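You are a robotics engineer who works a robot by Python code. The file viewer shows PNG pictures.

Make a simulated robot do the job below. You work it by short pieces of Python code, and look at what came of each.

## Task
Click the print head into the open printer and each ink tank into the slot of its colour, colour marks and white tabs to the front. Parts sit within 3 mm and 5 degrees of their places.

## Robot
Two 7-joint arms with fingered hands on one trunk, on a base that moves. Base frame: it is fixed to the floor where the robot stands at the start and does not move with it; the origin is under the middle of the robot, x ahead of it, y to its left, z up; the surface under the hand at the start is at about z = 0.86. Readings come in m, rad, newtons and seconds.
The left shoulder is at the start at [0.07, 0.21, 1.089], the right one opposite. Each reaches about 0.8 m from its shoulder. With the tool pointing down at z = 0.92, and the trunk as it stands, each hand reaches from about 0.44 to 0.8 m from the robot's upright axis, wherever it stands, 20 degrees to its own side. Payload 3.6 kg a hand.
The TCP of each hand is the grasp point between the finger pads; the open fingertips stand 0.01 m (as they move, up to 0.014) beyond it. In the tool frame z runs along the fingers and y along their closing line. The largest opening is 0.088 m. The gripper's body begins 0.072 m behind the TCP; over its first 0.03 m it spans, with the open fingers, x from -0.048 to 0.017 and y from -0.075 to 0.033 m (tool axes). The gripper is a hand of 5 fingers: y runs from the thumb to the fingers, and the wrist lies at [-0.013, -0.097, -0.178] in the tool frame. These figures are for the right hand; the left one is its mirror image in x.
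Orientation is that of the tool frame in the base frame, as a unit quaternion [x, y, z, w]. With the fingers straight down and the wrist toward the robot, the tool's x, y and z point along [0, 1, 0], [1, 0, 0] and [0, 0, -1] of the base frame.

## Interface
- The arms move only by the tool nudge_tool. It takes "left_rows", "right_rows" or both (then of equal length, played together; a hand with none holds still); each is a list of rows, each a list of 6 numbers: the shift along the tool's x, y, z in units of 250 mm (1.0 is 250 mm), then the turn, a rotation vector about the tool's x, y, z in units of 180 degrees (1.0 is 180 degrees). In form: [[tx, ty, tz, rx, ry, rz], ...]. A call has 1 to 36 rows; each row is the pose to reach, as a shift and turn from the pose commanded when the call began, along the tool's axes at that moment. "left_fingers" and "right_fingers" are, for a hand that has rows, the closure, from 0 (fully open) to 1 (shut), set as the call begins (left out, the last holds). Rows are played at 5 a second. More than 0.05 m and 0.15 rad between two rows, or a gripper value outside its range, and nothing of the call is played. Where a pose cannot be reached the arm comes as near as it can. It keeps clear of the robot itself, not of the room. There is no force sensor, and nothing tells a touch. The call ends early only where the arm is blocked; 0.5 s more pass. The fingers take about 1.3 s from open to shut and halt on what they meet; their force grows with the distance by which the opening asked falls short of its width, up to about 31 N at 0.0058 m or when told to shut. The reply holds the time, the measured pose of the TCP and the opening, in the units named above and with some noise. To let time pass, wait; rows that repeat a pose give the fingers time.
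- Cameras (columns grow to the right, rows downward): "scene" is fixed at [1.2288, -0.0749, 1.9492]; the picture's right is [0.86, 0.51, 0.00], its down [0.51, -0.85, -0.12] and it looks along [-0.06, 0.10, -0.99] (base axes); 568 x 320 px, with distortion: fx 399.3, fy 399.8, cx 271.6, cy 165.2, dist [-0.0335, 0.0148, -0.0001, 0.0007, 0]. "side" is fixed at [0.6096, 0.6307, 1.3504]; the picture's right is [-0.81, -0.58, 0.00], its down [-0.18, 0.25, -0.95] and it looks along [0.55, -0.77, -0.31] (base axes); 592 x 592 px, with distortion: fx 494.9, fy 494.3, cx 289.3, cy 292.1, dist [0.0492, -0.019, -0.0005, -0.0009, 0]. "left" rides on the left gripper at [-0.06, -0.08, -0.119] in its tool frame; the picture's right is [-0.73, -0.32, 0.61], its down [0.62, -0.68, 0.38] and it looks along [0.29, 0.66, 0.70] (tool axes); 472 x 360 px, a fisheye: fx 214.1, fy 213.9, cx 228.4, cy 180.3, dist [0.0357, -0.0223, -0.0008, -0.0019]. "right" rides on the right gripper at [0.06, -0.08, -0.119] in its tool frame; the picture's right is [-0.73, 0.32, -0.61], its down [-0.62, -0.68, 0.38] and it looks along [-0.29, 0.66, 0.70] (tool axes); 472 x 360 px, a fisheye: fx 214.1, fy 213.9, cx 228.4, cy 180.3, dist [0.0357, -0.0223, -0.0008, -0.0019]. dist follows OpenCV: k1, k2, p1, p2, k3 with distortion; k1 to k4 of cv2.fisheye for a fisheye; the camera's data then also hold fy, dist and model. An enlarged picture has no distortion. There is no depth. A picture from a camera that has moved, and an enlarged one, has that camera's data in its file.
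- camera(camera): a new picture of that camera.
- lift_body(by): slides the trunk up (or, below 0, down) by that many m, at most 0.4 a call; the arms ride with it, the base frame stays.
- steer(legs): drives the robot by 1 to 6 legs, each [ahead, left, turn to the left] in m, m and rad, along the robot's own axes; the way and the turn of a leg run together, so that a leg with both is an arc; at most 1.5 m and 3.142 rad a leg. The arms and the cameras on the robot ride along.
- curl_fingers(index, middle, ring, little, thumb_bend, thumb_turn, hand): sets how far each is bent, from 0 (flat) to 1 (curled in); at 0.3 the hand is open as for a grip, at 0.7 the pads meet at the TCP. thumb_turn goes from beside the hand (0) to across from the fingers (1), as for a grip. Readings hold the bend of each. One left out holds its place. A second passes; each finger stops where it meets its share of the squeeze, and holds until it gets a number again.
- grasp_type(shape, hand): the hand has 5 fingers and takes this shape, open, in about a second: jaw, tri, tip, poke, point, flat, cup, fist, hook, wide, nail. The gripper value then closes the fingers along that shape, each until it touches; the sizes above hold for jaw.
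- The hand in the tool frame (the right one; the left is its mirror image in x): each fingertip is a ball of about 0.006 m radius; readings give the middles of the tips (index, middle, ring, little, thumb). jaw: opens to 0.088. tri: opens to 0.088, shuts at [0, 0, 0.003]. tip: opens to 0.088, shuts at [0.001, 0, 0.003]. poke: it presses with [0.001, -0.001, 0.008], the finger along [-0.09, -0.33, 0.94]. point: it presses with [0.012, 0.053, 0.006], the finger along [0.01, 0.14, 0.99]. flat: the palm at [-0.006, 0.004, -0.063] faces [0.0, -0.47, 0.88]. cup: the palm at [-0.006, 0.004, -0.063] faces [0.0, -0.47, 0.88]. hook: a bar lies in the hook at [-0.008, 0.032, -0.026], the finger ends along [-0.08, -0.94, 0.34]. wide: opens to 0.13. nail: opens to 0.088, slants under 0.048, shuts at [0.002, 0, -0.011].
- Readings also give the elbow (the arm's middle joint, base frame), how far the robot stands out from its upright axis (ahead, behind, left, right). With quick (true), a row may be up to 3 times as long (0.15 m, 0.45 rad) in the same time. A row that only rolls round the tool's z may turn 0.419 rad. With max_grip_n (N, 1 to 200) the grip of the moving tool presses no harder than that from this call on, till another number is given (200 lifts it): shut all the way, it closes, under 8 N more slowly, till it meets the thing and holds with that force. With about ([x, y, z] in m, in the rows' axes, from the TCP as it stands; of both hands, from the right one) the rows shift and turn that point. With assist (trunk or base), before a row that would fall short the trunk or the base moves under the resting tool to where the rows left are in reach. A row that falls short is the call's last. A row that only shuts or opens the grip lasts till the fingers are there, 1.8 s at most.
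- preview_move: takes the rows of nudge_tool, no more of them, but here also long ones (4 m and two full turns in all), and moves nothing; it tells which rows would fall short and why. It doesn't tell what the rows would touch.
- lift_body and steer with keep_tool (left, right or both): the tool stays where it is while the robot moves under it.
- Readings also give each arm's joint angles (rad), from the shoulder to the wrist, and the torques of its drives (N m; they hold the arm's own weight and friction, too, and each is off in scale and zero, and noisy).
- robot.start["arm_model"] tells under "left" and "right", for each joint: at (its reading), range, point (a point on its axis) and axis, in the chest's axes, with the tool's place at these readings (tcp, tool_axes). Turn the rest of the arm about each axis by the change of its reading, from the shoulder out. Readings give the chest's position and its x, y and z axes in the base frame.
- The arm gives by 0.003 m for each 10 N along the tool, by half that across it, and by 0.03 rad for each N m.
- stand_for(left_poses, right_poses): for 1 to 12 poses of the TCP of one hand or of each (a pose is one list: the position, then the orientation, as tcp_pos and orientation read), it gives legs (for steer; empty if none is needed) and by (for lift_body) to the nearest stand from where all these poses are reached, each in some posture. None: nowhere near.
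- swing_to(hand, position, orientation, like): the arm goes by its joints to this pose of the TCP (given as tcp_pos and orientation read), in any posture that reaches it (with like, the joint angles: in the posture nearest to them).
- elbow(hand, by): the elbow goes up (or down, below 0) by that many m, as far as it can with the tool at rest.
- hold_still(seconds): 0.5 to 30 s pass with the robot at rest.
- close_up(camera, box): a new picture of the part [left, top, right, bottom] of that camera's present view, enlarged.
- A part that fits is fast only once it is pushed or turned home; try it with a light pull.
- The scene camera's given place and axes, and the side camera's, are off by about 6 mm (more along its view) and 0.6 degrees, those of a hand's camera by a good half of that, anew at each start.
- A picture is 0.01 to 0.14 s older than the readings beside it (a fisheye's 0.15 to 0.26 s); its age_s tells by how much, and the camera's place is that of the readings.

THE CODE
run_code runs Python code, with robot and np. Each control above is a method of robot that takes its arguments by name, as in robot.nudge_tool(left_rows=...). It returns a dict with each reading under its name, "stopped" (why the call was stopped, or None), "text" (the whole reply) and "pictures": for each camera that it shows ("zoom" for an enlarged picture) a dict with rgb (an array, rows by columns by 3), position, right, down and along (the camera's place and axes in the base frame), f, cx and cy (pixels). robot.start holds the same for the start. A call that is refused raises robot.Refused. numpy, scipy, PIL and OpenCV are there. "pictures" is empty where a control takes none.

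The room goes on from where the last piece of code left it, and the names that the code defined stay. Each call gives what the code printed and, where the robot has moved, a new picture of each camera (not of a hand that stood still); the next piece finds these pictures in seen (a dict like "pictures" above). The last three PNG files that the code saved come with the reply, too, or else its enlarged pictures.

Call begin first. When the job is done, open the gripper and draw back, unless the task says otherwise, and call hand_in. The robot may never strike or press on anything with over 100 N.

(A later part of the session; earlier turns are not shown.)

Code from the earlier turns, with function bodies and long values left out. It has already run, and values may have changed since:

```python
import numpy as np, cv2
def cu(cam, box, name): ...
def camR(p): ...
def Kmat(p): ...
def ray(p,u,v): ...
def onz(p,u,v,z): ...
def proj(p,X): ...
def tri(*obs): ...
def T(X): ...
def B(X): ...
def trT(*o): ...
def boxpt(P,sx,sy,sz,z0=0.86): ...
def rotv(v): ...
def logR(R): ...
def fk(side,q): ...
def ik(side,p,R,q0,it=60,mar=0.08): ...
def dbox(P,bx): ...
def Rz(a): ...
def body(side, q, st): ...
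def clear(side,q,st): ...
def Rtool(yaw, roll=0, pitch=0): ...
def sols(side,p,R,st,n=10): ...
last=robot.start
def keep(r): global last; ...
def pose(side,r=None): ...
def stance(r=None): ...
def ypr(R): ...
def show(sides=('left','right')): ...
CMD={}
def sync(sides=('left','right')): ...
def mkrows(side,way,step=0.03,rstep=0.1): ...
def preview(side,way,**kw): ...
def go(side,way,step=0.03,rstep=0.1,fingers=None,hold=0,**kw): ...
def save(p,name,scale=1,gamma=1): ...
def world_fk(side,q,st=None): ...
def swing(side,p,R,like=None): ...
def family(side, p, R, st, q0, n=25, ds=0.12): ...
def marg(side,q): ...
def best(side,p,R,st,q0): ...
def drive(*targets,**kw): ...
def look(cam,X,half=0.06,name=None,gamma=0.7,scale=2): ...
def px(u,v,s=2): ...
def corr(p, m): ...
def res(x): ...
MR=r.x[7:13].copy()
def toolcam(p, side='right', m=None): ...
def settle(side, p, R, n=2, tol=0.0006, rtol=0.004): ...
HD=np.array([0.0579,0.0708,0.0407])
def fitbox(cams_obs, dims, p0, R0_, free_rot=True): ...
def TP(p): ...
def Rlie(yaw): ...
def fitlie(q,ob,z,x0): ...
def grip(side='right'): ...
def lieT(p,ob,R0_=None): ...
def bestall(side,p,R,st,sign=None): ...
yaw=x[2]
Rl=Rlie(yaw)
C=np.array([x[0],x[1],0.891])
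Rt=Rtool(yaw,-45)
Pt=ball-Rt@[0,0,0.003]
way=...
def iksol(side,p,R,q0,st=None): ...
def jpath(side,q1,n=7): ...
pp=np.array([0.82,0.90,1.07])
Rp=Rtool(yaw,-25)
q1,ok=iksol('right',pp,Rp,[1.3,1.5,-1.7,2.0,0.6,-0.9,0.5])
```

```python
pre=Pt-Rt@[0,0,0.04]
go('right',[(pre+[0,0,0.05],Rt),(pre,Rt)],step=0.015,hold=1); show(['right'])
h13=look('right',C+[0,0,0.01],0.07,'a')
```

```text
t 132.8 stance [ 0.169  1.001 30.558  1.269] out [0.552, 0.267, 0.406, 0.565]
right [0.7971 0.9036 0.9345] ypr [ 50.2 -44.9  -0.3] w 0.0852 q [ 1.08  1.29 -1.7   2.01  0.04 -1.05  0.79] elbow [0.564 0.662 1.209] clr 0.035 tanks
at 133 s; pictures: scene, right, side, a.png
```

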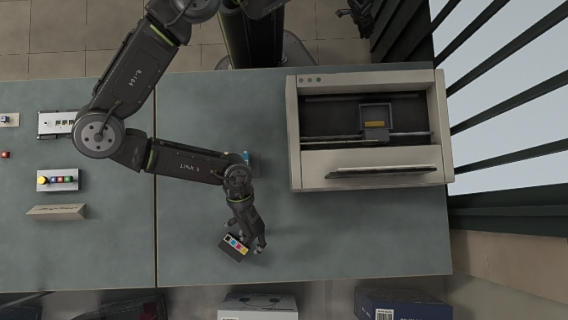

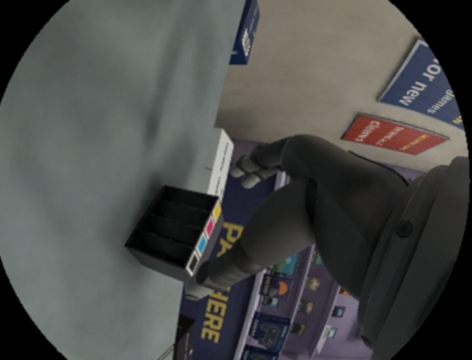

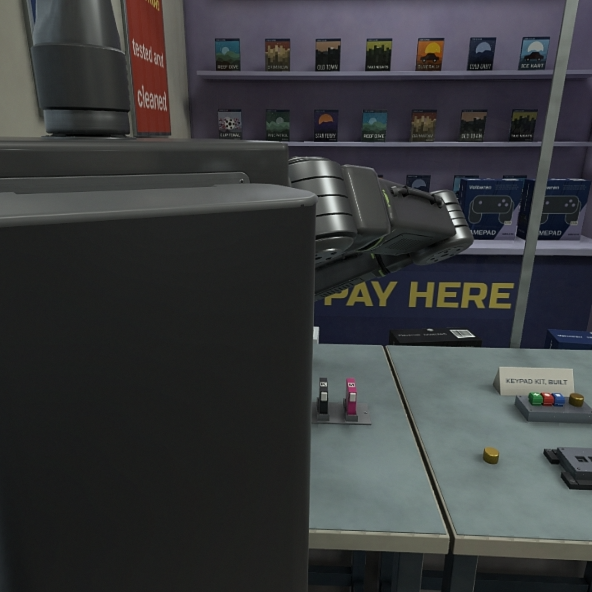

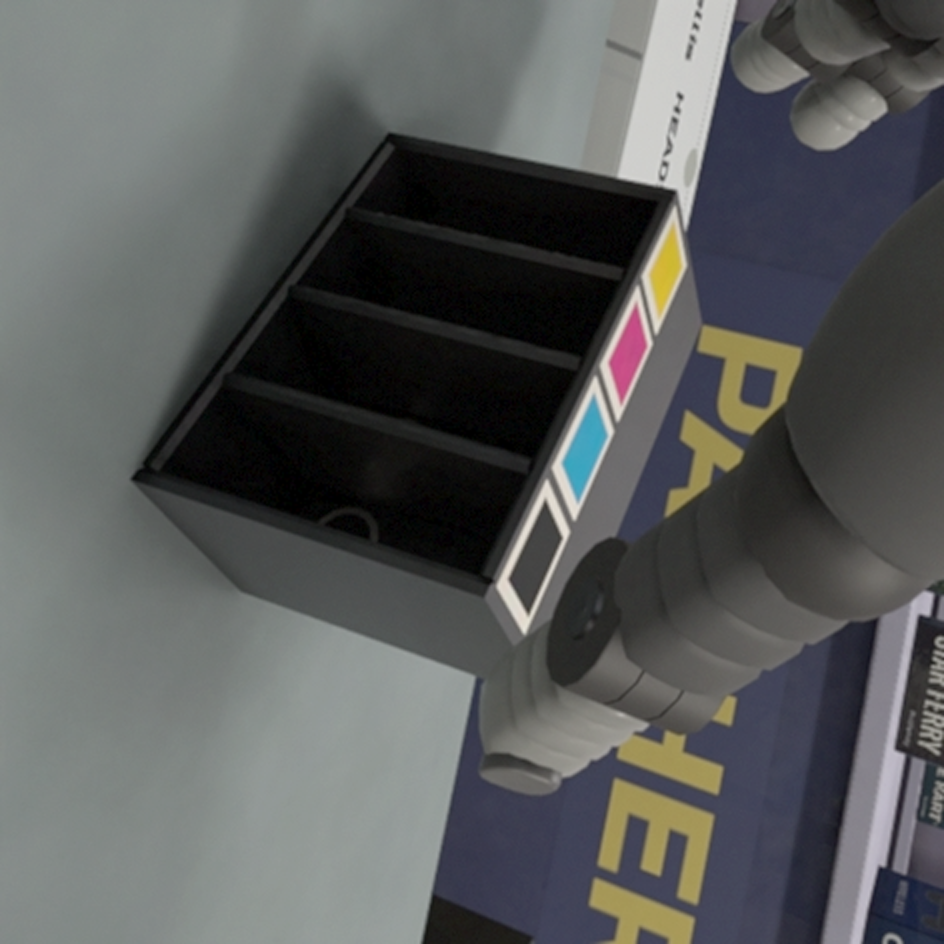

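```python
ob13=[((-1,1,1),(484,596)),((1,1,1),(132,479)),((1,1,0),(241,591)),((-1,-1,0),(702,325)),((-1,-1,1),(677,190)),((1,-1,1),(389,132))]
RT45=Rt.T@Rl
p_,e_,r_=fitbox([(toolcam(h13,'right',MR),ob13)],HD,[-0.02,0,0.07],RT45); Rf=rotv(np.radians(e_))@RT45
bt=p_+Rf@[-0.029+0.015,0,0.0407-0.015]; print('pinch point in tool',bt,e_,r_)
c,Rc=CMD['right']
tgt=c+Rc@(bt-[0,0,0.003]); print(tgt,Pt)
if np.linalg.norm(tgt-Pt)<0.006:
    go('right',[(tgt-Rc@[0,0,0.035],Rc),(tgt,Rc)],step=0.007,hold=1); show(['right'])
    P,R=pose('right'); h14=look('right',P+R@[0,0,0.01],0.07,'a')
```

```text
pinch point in tool [ 0.0037 -0.0036  0.0437] [-0.8602 -0.1423 -0.5056] [ 0.4  0.2 -0.9 -0.7  1.1 -0.2  0.   0.5  0.1  0.3 -0.8  0.1]
[0.8134 0.8838 0.904 ] [0.8174 0.8852 0.9071]
t 134.6 stance [ 0.169  1.001 30.558  1.269] out [0.557, 0.267, 0.406, 0.562]
right [0.8133 0.8846 0.9031] ypr [ 50.2 -44.9  -0.3] w 0.0852 q [ 1.02  1.27 -1.7   1.88 -0.03 -0.94  0.85] elbow [0.567 0.663 1.202] clr 0.011 tanks
at 135 s; pictures: scene, right, side, a.png
```

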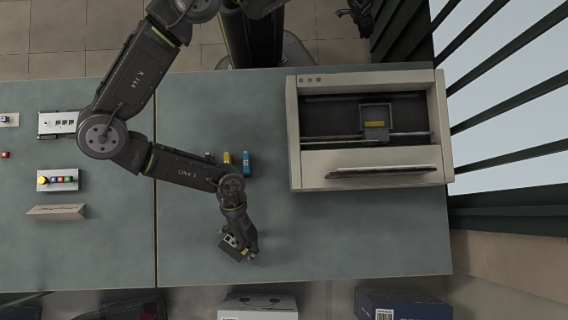

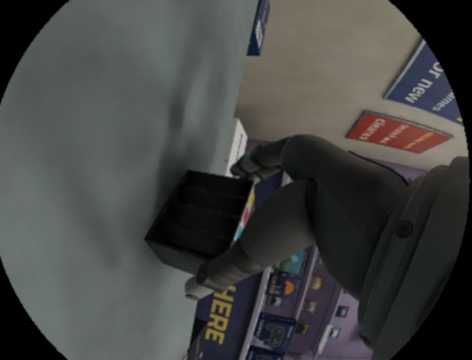

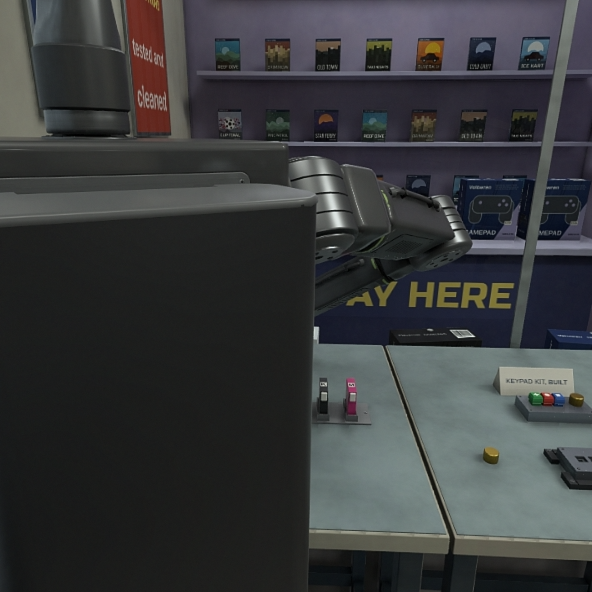

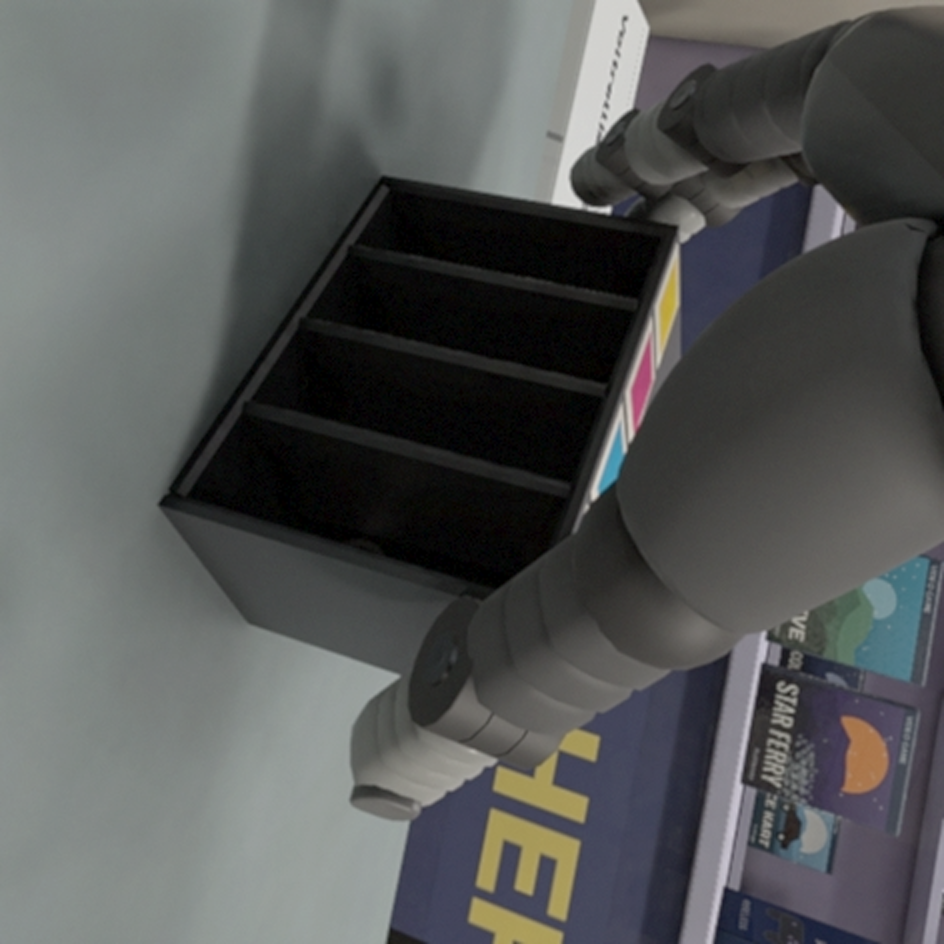

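```python
def fit45(p,ob):
    p_,e_,r_=fitbox([(toolcam(p,'right',MR),ob)],HD,[-0.02,0,0.03],RT45); Rf=rotv(np.radians(e_))@RT45
    print('pinch point in tool',p_+Rf@[-0.029+0.015,0,0.0407-0.015],e_,r_); return p_,Rf
fit45(h14,[((1,1,1),(159,504)),((1,1,0),(248,622)),((-1,-1,1),(678,226)),((1,-1,1),(383,176))])
go('right',[CMD['right']],fingers=0.12,hold=3,max_grip_n=13); grip()
go('right',[CMD['right']],fingers=1.0,hold=6,max_grip_n=13); grip()
keep(robot.hold_still(seconds=1.0)); grip()
P,R=pose('right'); h15=look('right',P+R@[0,0,0.01],0.07,'a')
```

```text
pinch point in tool [-0.002  -0.0004  0.0062] [-0.7091  0.1561 -0.5251] [-0.2 -0.5  0.7  0.1  0.5  0.6 -1.1 -0.1]
w 0.0761 [[0.008, 0.0449, 0.0035], [-0.0078, 0.0444, 0.0026], [0.0004, -0.0455, 0.0024]]
w 0.0672 [[0.0066, 0.0392, 0.0027], [-0.0078, 0.0386, 0.0033], [0.0003, -0.0401, 0.0032]]
w 0.0672 [[0.0066, 0.0392, 0.0027], [-0.0078, 0.0386, 0.0033], [0.0003, -0.0401, 0.0032]]
at 139 s; pictures: scene, right, side, a.png
```

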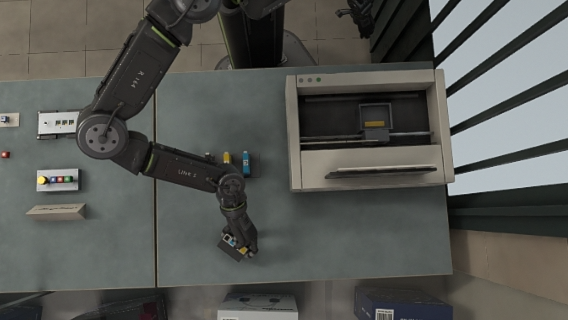

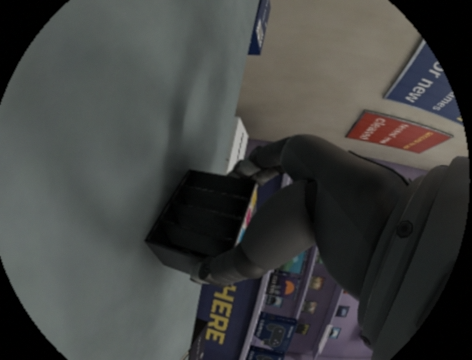

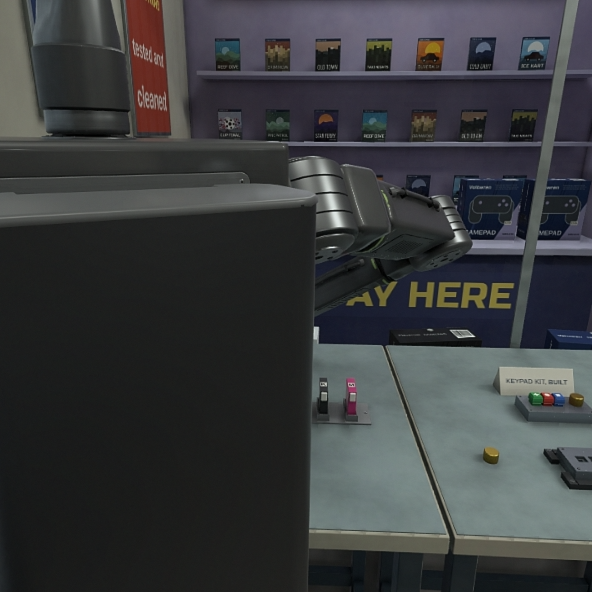

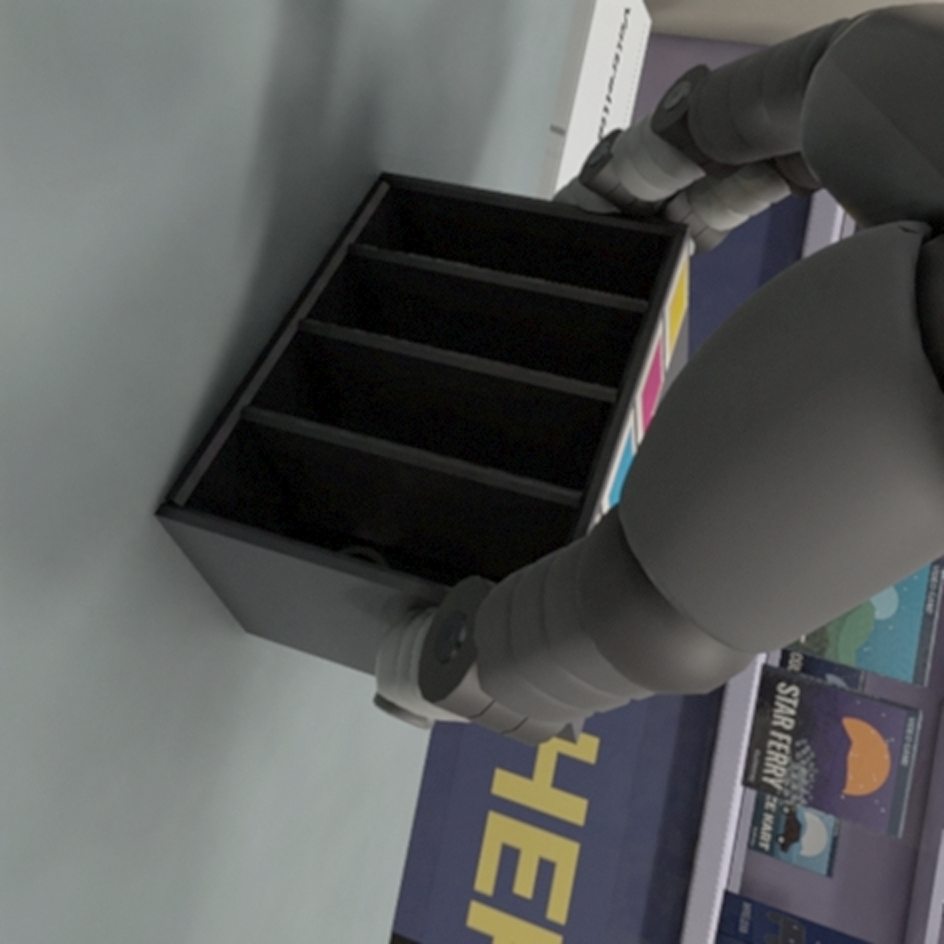

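```python
c,Rc=CMD['right']
way=[(np.array([c[0],c[1],0.922]),Rc),(np.array([0.80,0.875,0.924]),Rtool(45,-20)),(np.array([0.78,0.865,0.924]),Rtool(32,0))]
r=preview('right',way,step=0.006,rstep=0.05)
if 'short' not in r['text'].split('\n')[0]:
    go('right',way,step=0.006,rstep=0.05); show(['right']); grip()
    P,R=pose('right'); h16=look('right',P+R@[0,0,0.01],0.07,'a')
```

```text
every row is in reach
right fingertips at the last pose, as now bent (base frame): [[1.19, -0.188, 0.921], [1.184, -0.202, 0.921], [1.139, -0.195, 0.979], [1.134, -0.204, 0.983], [1.115, -0.161, 0.921]]
t 143.5 stance [ 0.169  1.001 30.558  1.269] out [0.52, 0.267, 0.406, 0.575]
right [0.7802 0.8645 0.9235] ypr [31.8  0.3 -0. ] w 0.0672 q [ 1.09  1.5  -1.62  1.84  0.92 -0.51  0.71] elbow [0.528 0.616 1.248] clr 0.105 table
w 0.0672 [[0.0066, 0.0392, 0.0027], [-0.0078, 0.0386, 0.0033], [0.0003, -0.0401, 0.0032]]
at 144 s; pictures: scene, right, side, a.png
```

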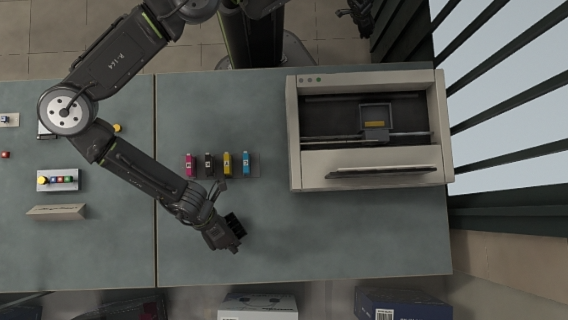

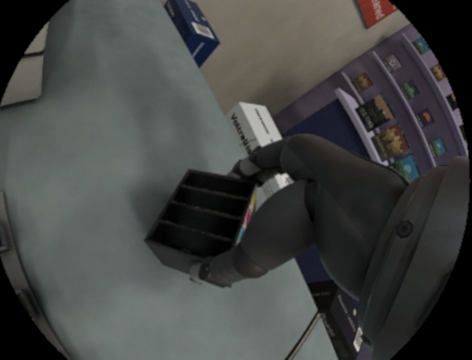

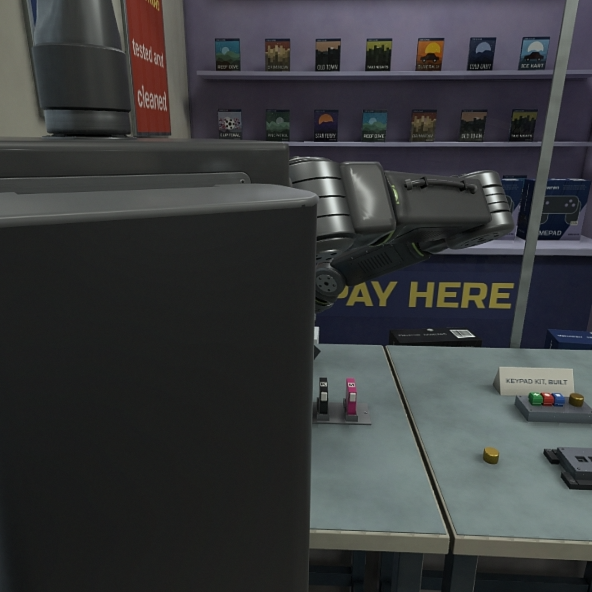

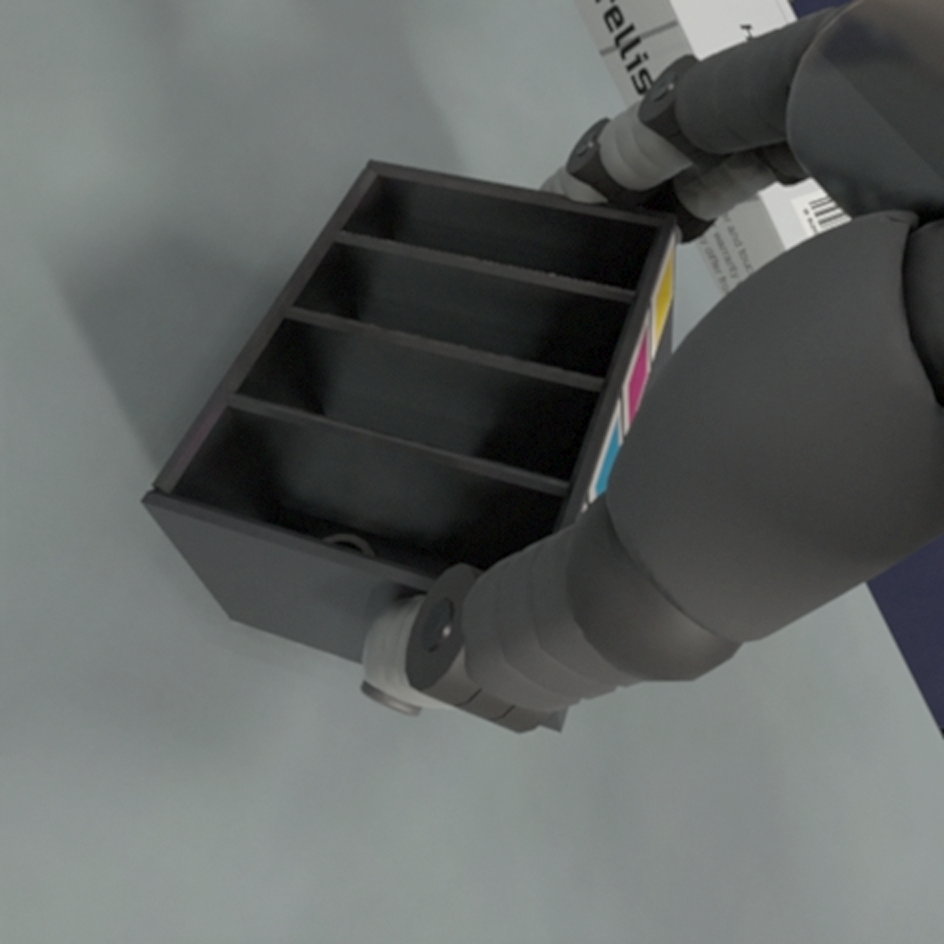

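```python
pH,RH=fit45(h16,[((1,1,1),(141,501)),((1,1,0),(232,618)),((-1,-1,1),(677,214)),((1,-1,1),(370,160)),((-1,1,0),(561,731))])
def Rhead(yaw): return Rz(np.radians(yaw))
Rr=Rhead(-8+90)@RH.T     # tool orientation that makes the head upright
print(ypr(Rr), Rr@pH)
zt=0.862-(Rr@pH)[2]; print('tcp z at touch',zt)
way=[(np.array([0.785,0.865,0.922]),Rtool(10,22)),(np.array([0.785,0.865,zt+0.016]),Rr),(np.array([0.785,0.865,zt+0.008]),Rr)]
r=preview('right',way,step=0.006,rstep=0.05)
if 'short' not in r['text'].split('\n')[0] and abs(ypr(Rr)[1]-45)<5:
    go('right',way,step=0.006,rstep=0.05); show(['right']); grip()
    P,R=pose('right'); h17=look('right',P+R@[0,0,0.01],0.07,'a')
```

```text
pinch point in tool [-0.0019 -0.0023  0.0028] [-1.2315  0.9333 -0.9288] [-0.2 -0.4  0.5 -0.1 -0.2  0.8 -0.6 -0.4  0.4  0.3]
[-9.2782 44.0496  2.1279] [-0.0004  0.0148 -0.029 ]
tcp z at touch 0.890957709801089
every row is in reach
right fingertips at the last pose, as now bent (base frame): [[1.178, -0.214, 0.9], [1.168, -0.219, 0.89], [1.105, -0.202, 0.924], [1.095, -0.205, 0.92], [1.139, -0.145, 0.898]]
t 148.6 stance [ 0.169  1.001 30.553  1.269] out [0.507, 0.267, 0.406, 0.574]
right [0.785  0.8648 0.8996] ypr [-9.5 44.   2.1] w 0.0668 q [-0.19  1.43 -0.52  1.73 -0.48 -0.17  2.9 ] elbow [0.501 0.604 1.213] clr 0.047 table
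w 0.0668 [[0.0072, 0.0391, 0.003], [-0.0078, 0.0386, 0.0033], [0.0011, -0.0402, 0.0029]]
at 149 s; pictures: scene, right, side, a.png
```

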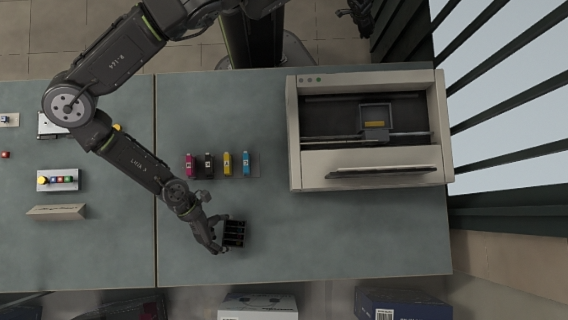

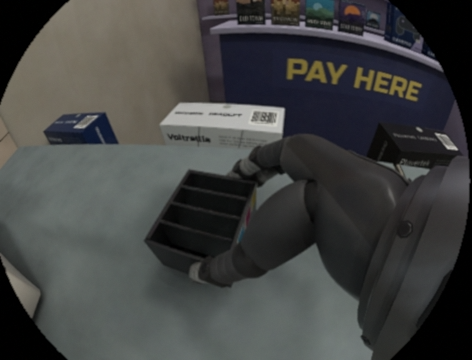

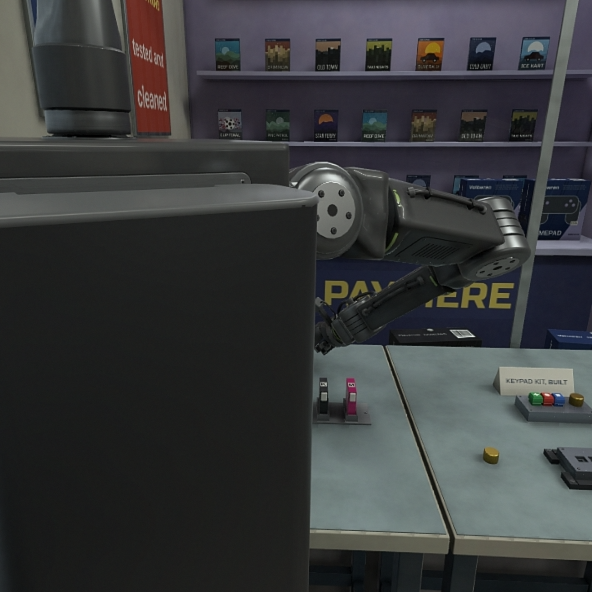

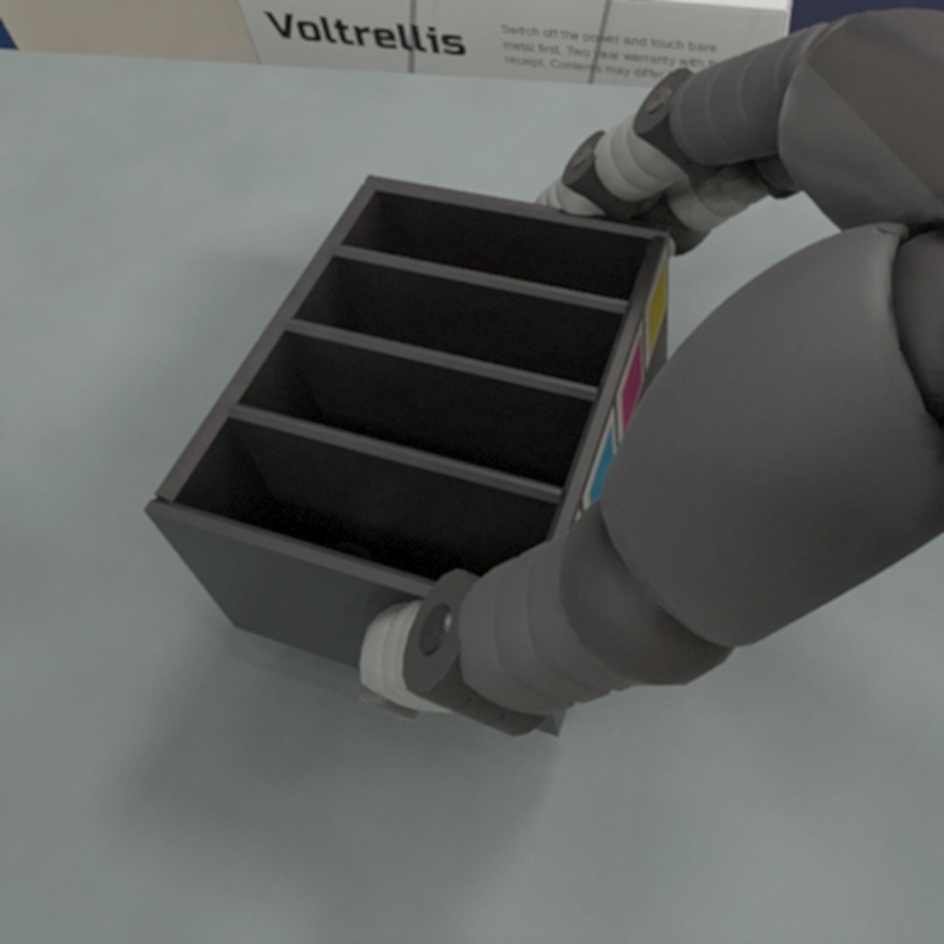

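```python
pH,RH=fit45(h17,[((1,1,1),(144,511)),((1,1,0),(235,626)),((-1,-1,1),(667,234)),((1,-1,1),(368,175)),((-1,1,0),(559,736))])
Rr=Rhead(-8+90)@RH.T; zt=0.862-(Rr@pH)[2]; print(ypr(Rr),zt)
way=[(np.array([0.785,0.865,zt-0.001]),Rr)]
r=preview('right',way,step=0.002)
go('right',way,step=0.002,hold=2); show(['right']); grip()
P,R=pose('right'); h18=look('right',P+R@[0,0,0.01],0.07,'a')
```

```text
pinch point in tool [-0.0025 -0.0022  0.0037] [-1.0073  1.1299 -1.0504] [ 0.7  0.2 -0.2 -0.   0.8 -1.1 -0.5  0.7 -0.9  0.2]
[-9.4427 43.8517  2.0173] 0.8920211692961626
every row is in reach
right fingertips at the last pose, as now bent (base frame): [[1.178, -0.214, 0.893], [1.168, -0.219, 0.882], [1.105, -0.202, 0.916], [1.095, -0.205, 0.912], [1.14, -0.145, 0.89]]
t 149.8 stance [ 0.169  1.    30.558  1.27 ] out [0.506, 0.267, 0.406, 0.572]
right [0.7852 0.8662 0.8917] ypr [-9.2 44.   1.8] w 0.0669 q [-0.23  1.39 -0.47  1.71 -0.4  -0.15  2.78] elbow [0.496 0.6   1.194] clr 0.04 table
w 0.0669 [[0.0072, 0.0391, 0.003], [-0.0067, 0.0389, 0.0038], [-0.0003, -0.0393, 0.0026]]
at 150 s; pictures: scene, right, side, a.png
```

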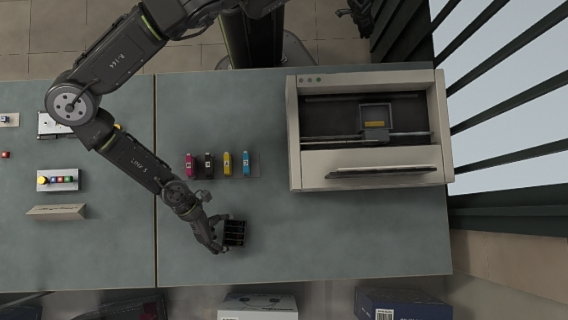

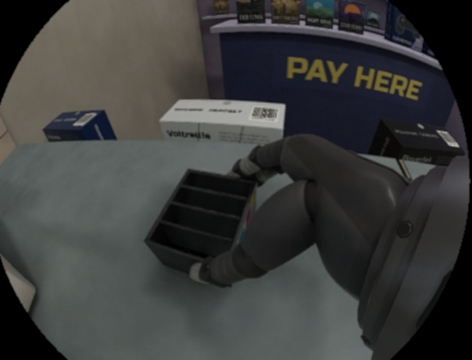

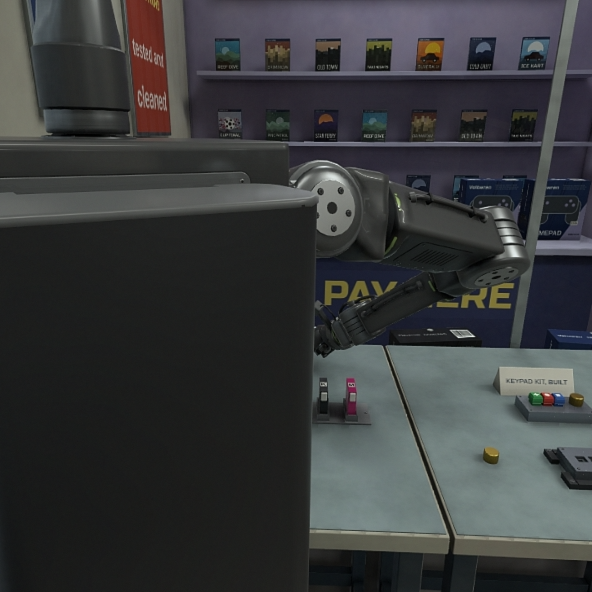

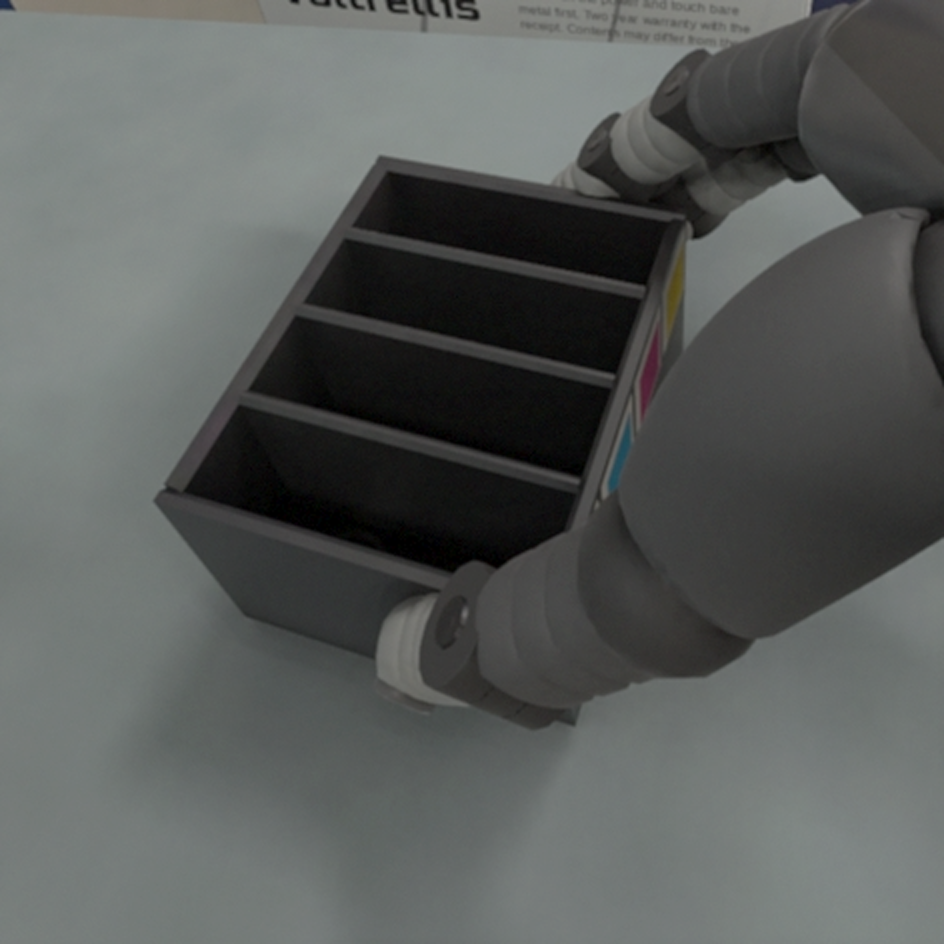

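```python
c,Rc=CMD['right']
go('right',[(c-[0,0,0.0008],Rc)],hold=1)
go('right',[CMD['right']],fingers=0.14,hold=3); grip()
go('right',[CMD['right']],fingers=0.0,hold=3); grip()
way=[(c+[0,-0.01,0.06],Rc),(np.array([0.78,0.87,1.0]),Rtool(20,10)),(np.array([0.787,0.88,1.0]),Rtool(82,0))]
r=preview('right',way,step=0.012,rstep=0.1)
```

```text
w 0.0731 [[0.0078, 0.0429, 0.0029], [-0.0067, 0.0424, 0.0023], [0.0002, -0.0448, 0.0019]]
w 0.0871 [[0.0065, 0.0487, 0.0035], [-0.0072, 0.0504, 0.0033], [-0.0003, -0.0505, 0.001]]
every row is in reach
right fingertips at the last pose, as now bent (base frame): [[1.209, -0.148, 0.997], [1.216, -0.161, 0.997], [1.171, -0.197, 1.047], [1.175, -0.207, 1.052], [1.123, -0.197, 0.999]]
at 154 s; pictures: scene, right, side
```

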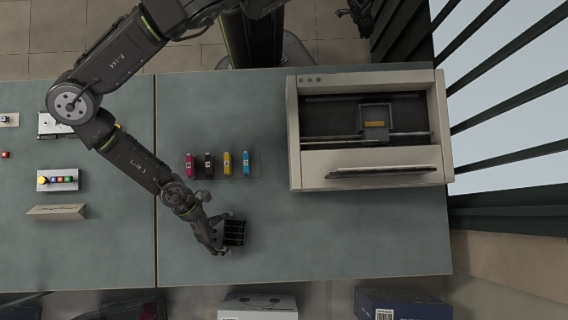

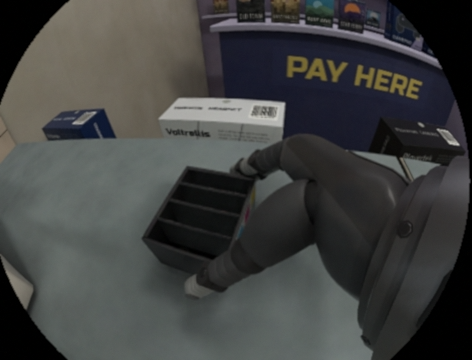

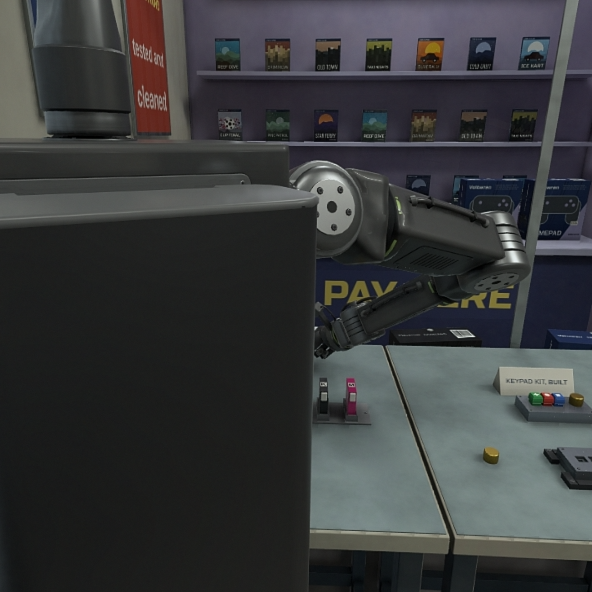

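```python
go('right',way,step=0.012,rstep=0.1); show(['right'])
HU=np.array([0.787,0.88,0.883])
h19=look('right',HU,0.06,'a')
way=[(np.array([0.70,0.95,1.10]),Rtool(82)),(np.array([0.54,1.05,1.11]),Rtool(82)),(np.array([0.53,1.25,1.09]),Rtool(82))]
r=preview('right',way)
```

```text
t 159.5 stance [ 0.171  1.001 30.558  1.27 ] out [0.525, 0.267, 0.406, 0.578]
right [0.788  0.8803 1.0018] ypr [82.  -0.1 -0.3] w 0.087 q [-1.    1.78  0.58  1.57  2.35 -0.77 -1.17] elbow [0.557 0.641 1.293] clr 0.182 table
right hand would fall short: row 12, 18, 19 (row 12: joint 4 at its end (1 is at the shoulder); short by 0.026 m and 0.0 rad; another posture of the arm reaches the last pose; with assist the robot looks for a place from which the rows are in reach)
right fingertips at the last pose, as now bent (base frame): [[1.378, 0.269, 1.088], [1.385, 0.257, 1.088], [1.34, 0.22, 1.137], [1.343, 0.211, 1.143], [1.291, 0.221, 1.089]]
at 160 s; pictures: scene, right, side, a.png
```

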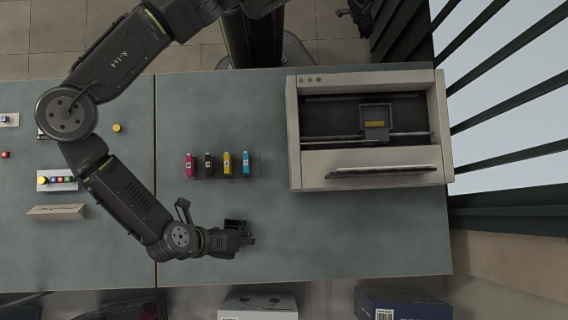

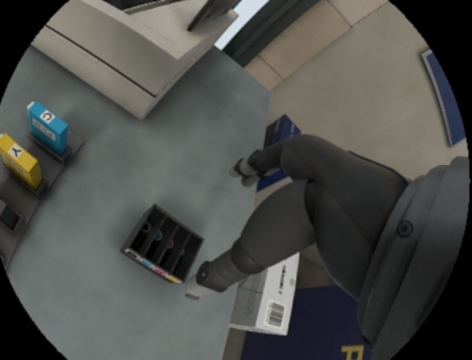

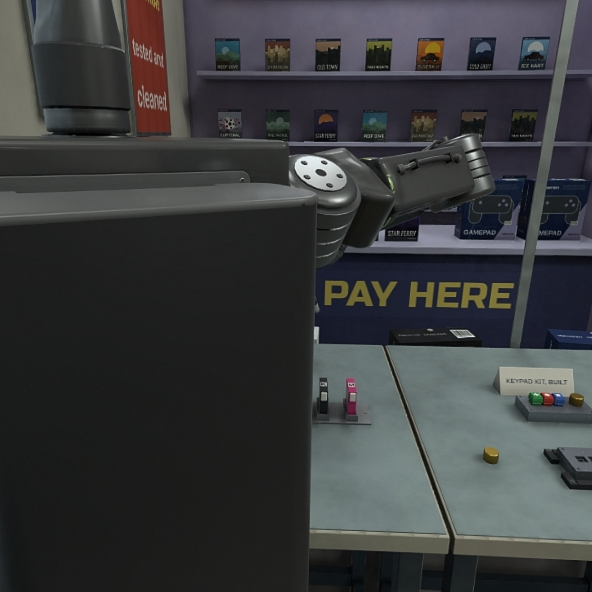

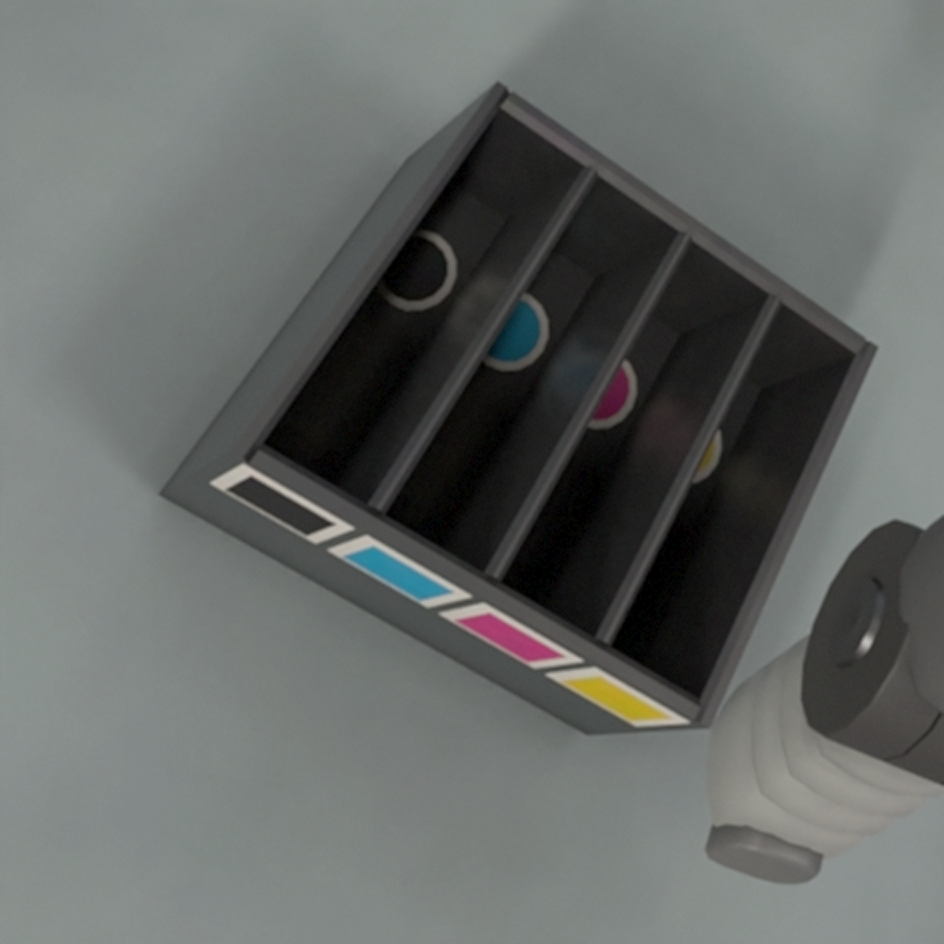

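```python
RG1=Rtool(0).T
ob19=[((-1,1,1),(243,462)),((1,1,1),(499,82)),((1,-1,1),(877,346)),((-1,-1,1),(707,727)),((-1,1,0),(160,492)),((-1,-1,0),(586,734)),((1,1,0),(407,158))]
p_,e_,r_=fitbox([(toolcam(h19,'right',MR),ob19)],HD,[0,0,0.14],RG1); print(p_,e_,r_)
P,R=pose('right'); X=P+R@p_; print(X, ypr(R@rotv(np.radians(e_))))
c,Rc=CMD['right']; yw=ypr(R@rotv(np.radians(e_)))[0]
Rg=Rtool(yw)
go('right',[([X[0],X[1],0.925],Rg)],step=0.015,hold=1); show(['right'])
P,R=pose('right'); h20=look('right',P+R@[0,0,0.035],0.07,'a')
```

```text
[ 0.0029 -0.002   0.1371] [-0.688   1.2983 -1.2759] [-2.  -1.6  1.6  1.1  0.   0.1  1.5  0.5  0.5  2.2 -1.3 -2.1 -0.2 -0.1]
[0.7851 0.8795 0.8646] [83.312   1.2124 -1.0171]
t 161.3 stance [ 0.17   1.    30.558  1.269] out [0.523, 0.267, 0.406, 0.571]
right [0.7859 0.88   0.9258] ypr [83.1  0.1 -0.2] w 0.087 q [-1.16  1.96  0.4   1.46  2.86 -0.59 -1.62] elbow [0.587 0.682 1.296] clr 0.108 table
at 161 s; pictures: scene, right, side, a.png
```

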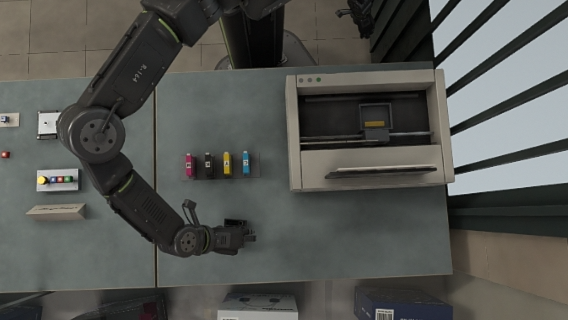

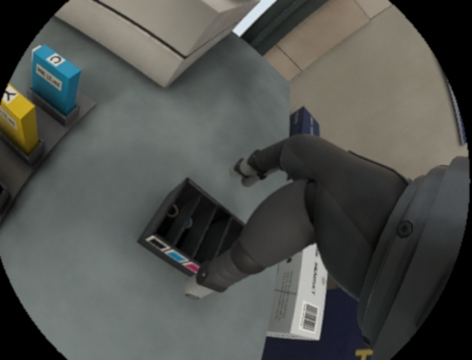

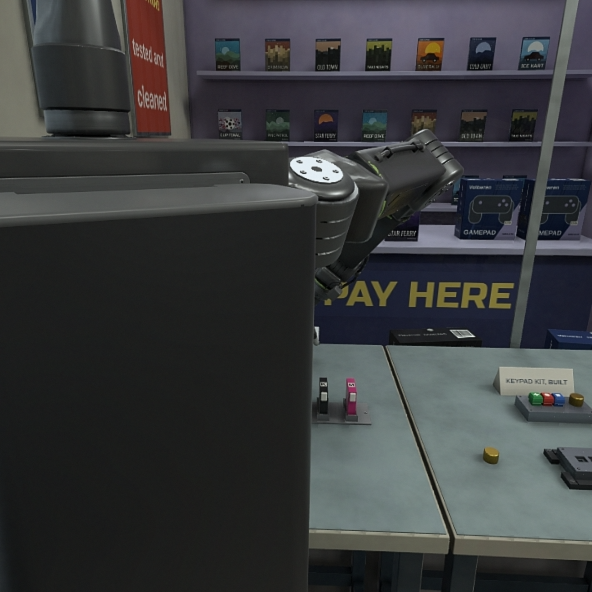

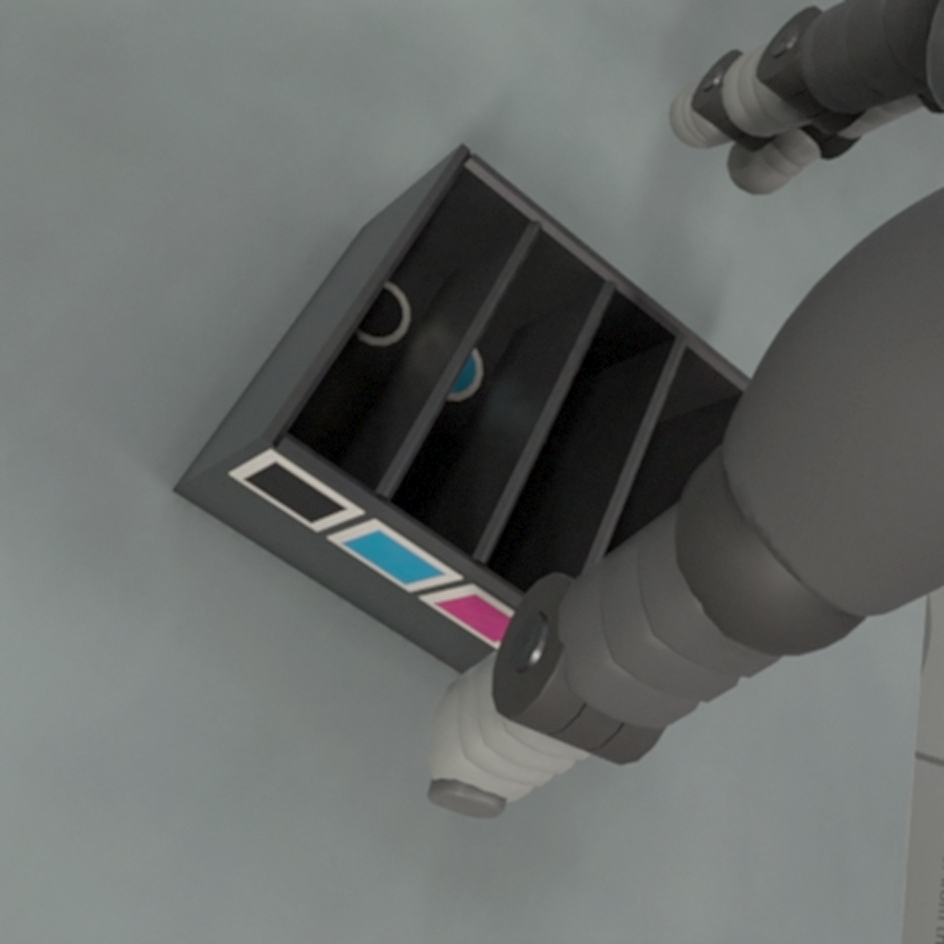

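```python
ob20=[((-1,1,1),(270,443)),((1,1,1),(463,144)),((-1,1,0),(174,489)),((-1,-1,0),(462,673)),((1,1,0),(362,228))]
p_,e_,r_=fitbox([(toolcam(h20,'right',MR),ob20)],HD,[0,0,0.06],RG1); print(p_,e_,r_)
P,R=pose('right'); X=P+R@p_; print(X, ypr(R@rotv(np.radians(e_))))
go('right',[([X[0],X[1],1.03],Rg)]); show(['right'])
pp=np.array([X[0],X[1],1.03])
q1,ok=iksol('right',pp,Rg,[1.3,1.45,-1.6,1.55,2.1,-0.85,-1.0]); print(q1,ok); jpath('right',q1)
```

```text
[0.0024 0.0036 0.0774] [-1.7796  6.1431 -0.005 ] [ 0.9  0.3 -0.4  8.1 -2.8 -8.   6.9  3.1 -4.8 -3.5]
[0.7839 0.8842 0.8484] [83.2243  6.2624 -1.9829]
t 162.6 stance [ 0.17   1.    30.558  1.269] out [0.525, 0.267, 0.406, 0.575]
right [0.7862 0.8843 1.0293] ypr [83.1  0.1 -0.1] w 0.087 q [-0.7   1.86  0.28  1.6   2.47 -0.77 -1.2 ] elbow [0.558 0.648 1.325] clr 0.199 printer
[ 1.3777  1.447  -1.55    1.5966  2.0717 -0.9767 -0.9743] True
[0.7844 0.8822 1.0318] 0.199 printer [0.55 0.64 1.33]
[0.7887 0.8365 1.0417] 0.219 tanks [0.53 0.62 1.32]
[0.7849 0.8123 1.0387] 0.214 tanks [0.51 0.6  1.31]
[0.7795 0.8115 1.0289] 0.202 tanks [0.51 0.6  1.29]
[0.7766 0.8296 1.0205] 0.195 tanks [0.51 0.6  1.27]
[0.7778 0.8575 1.0198] 0.197 tanks [0.53 0.61 1.25]
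[0.7838 0.8842 1.03  ] 0.196 printer [0.54 0.63 1.26]
at 163 s; pictures: scene, right, side
```

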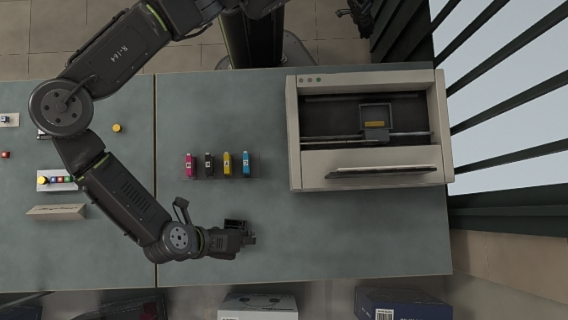

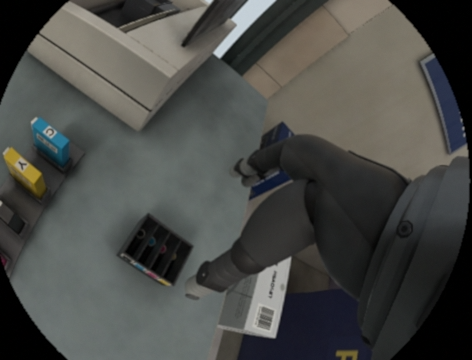

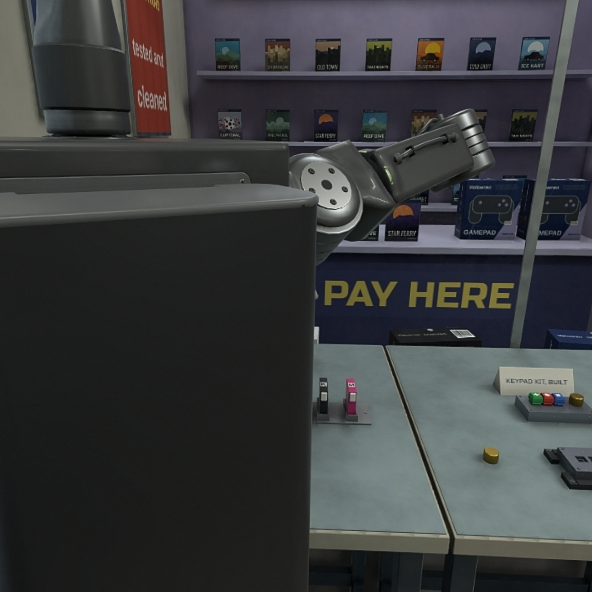

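```python
ob20=[((-1,1,1),(270,443)),((1,1,1),(463,144)),((-1,1,0),(174,489)),((1,1,0),(362,228))]
print(fitbox([(toolcam(h20,'right',MR),ob20)],HD,[0,0,0.06],RG1,False))
pp=np.array([0.785,0.8795,1.03]); Rg=Rtool(83)
swing('right',pp,Rg,q1); show(['right'])
go('right',[([0.785,0.8795,0.955],Rg)],step=0.015,hold=1); show(['right'])
P,R=pose('right'); h21=look('right',P+R@[0,0,0.07],0.06,'a')
```

```text
(array([ 0.0006, -0.0009,  0.0648]), array([ 0.    ,  0.    , -0.2806]), array([-1.3, -1.8, -0.1, -0.1,  1.5,  2.2,  0.2,  0.1]))
t 165.8 stance [ 0.17   1.001 30.558  1.27 ] out [0.522, 0.267, 0.406, 0.581]
right [0.7855 0.8802 1.03  ] ypr [82.8  0.2 -0. ] w 0.087 q [ 1.21  1.46 -1.36  1.6   2.05 -1.   -0.97] elbow [0.539 0.628 1.255] clr 0.201 printer
t 167.8 stance [ 0.17   1.001 30.558  1.27 ] out [0.522, 0.267, 0.406, 0.579]
right [0.7852 0.8788 0.955 ] ypr [83.4 -0.  -0.2] w 0.087 q [ 1.13  1.4  -1.49  1.52  2.13 -0.83 -1.13] elbow [0.55  0.636 1.237] clr 0.137 table
at 168 s; pictures: scene, right, side, a.png
```

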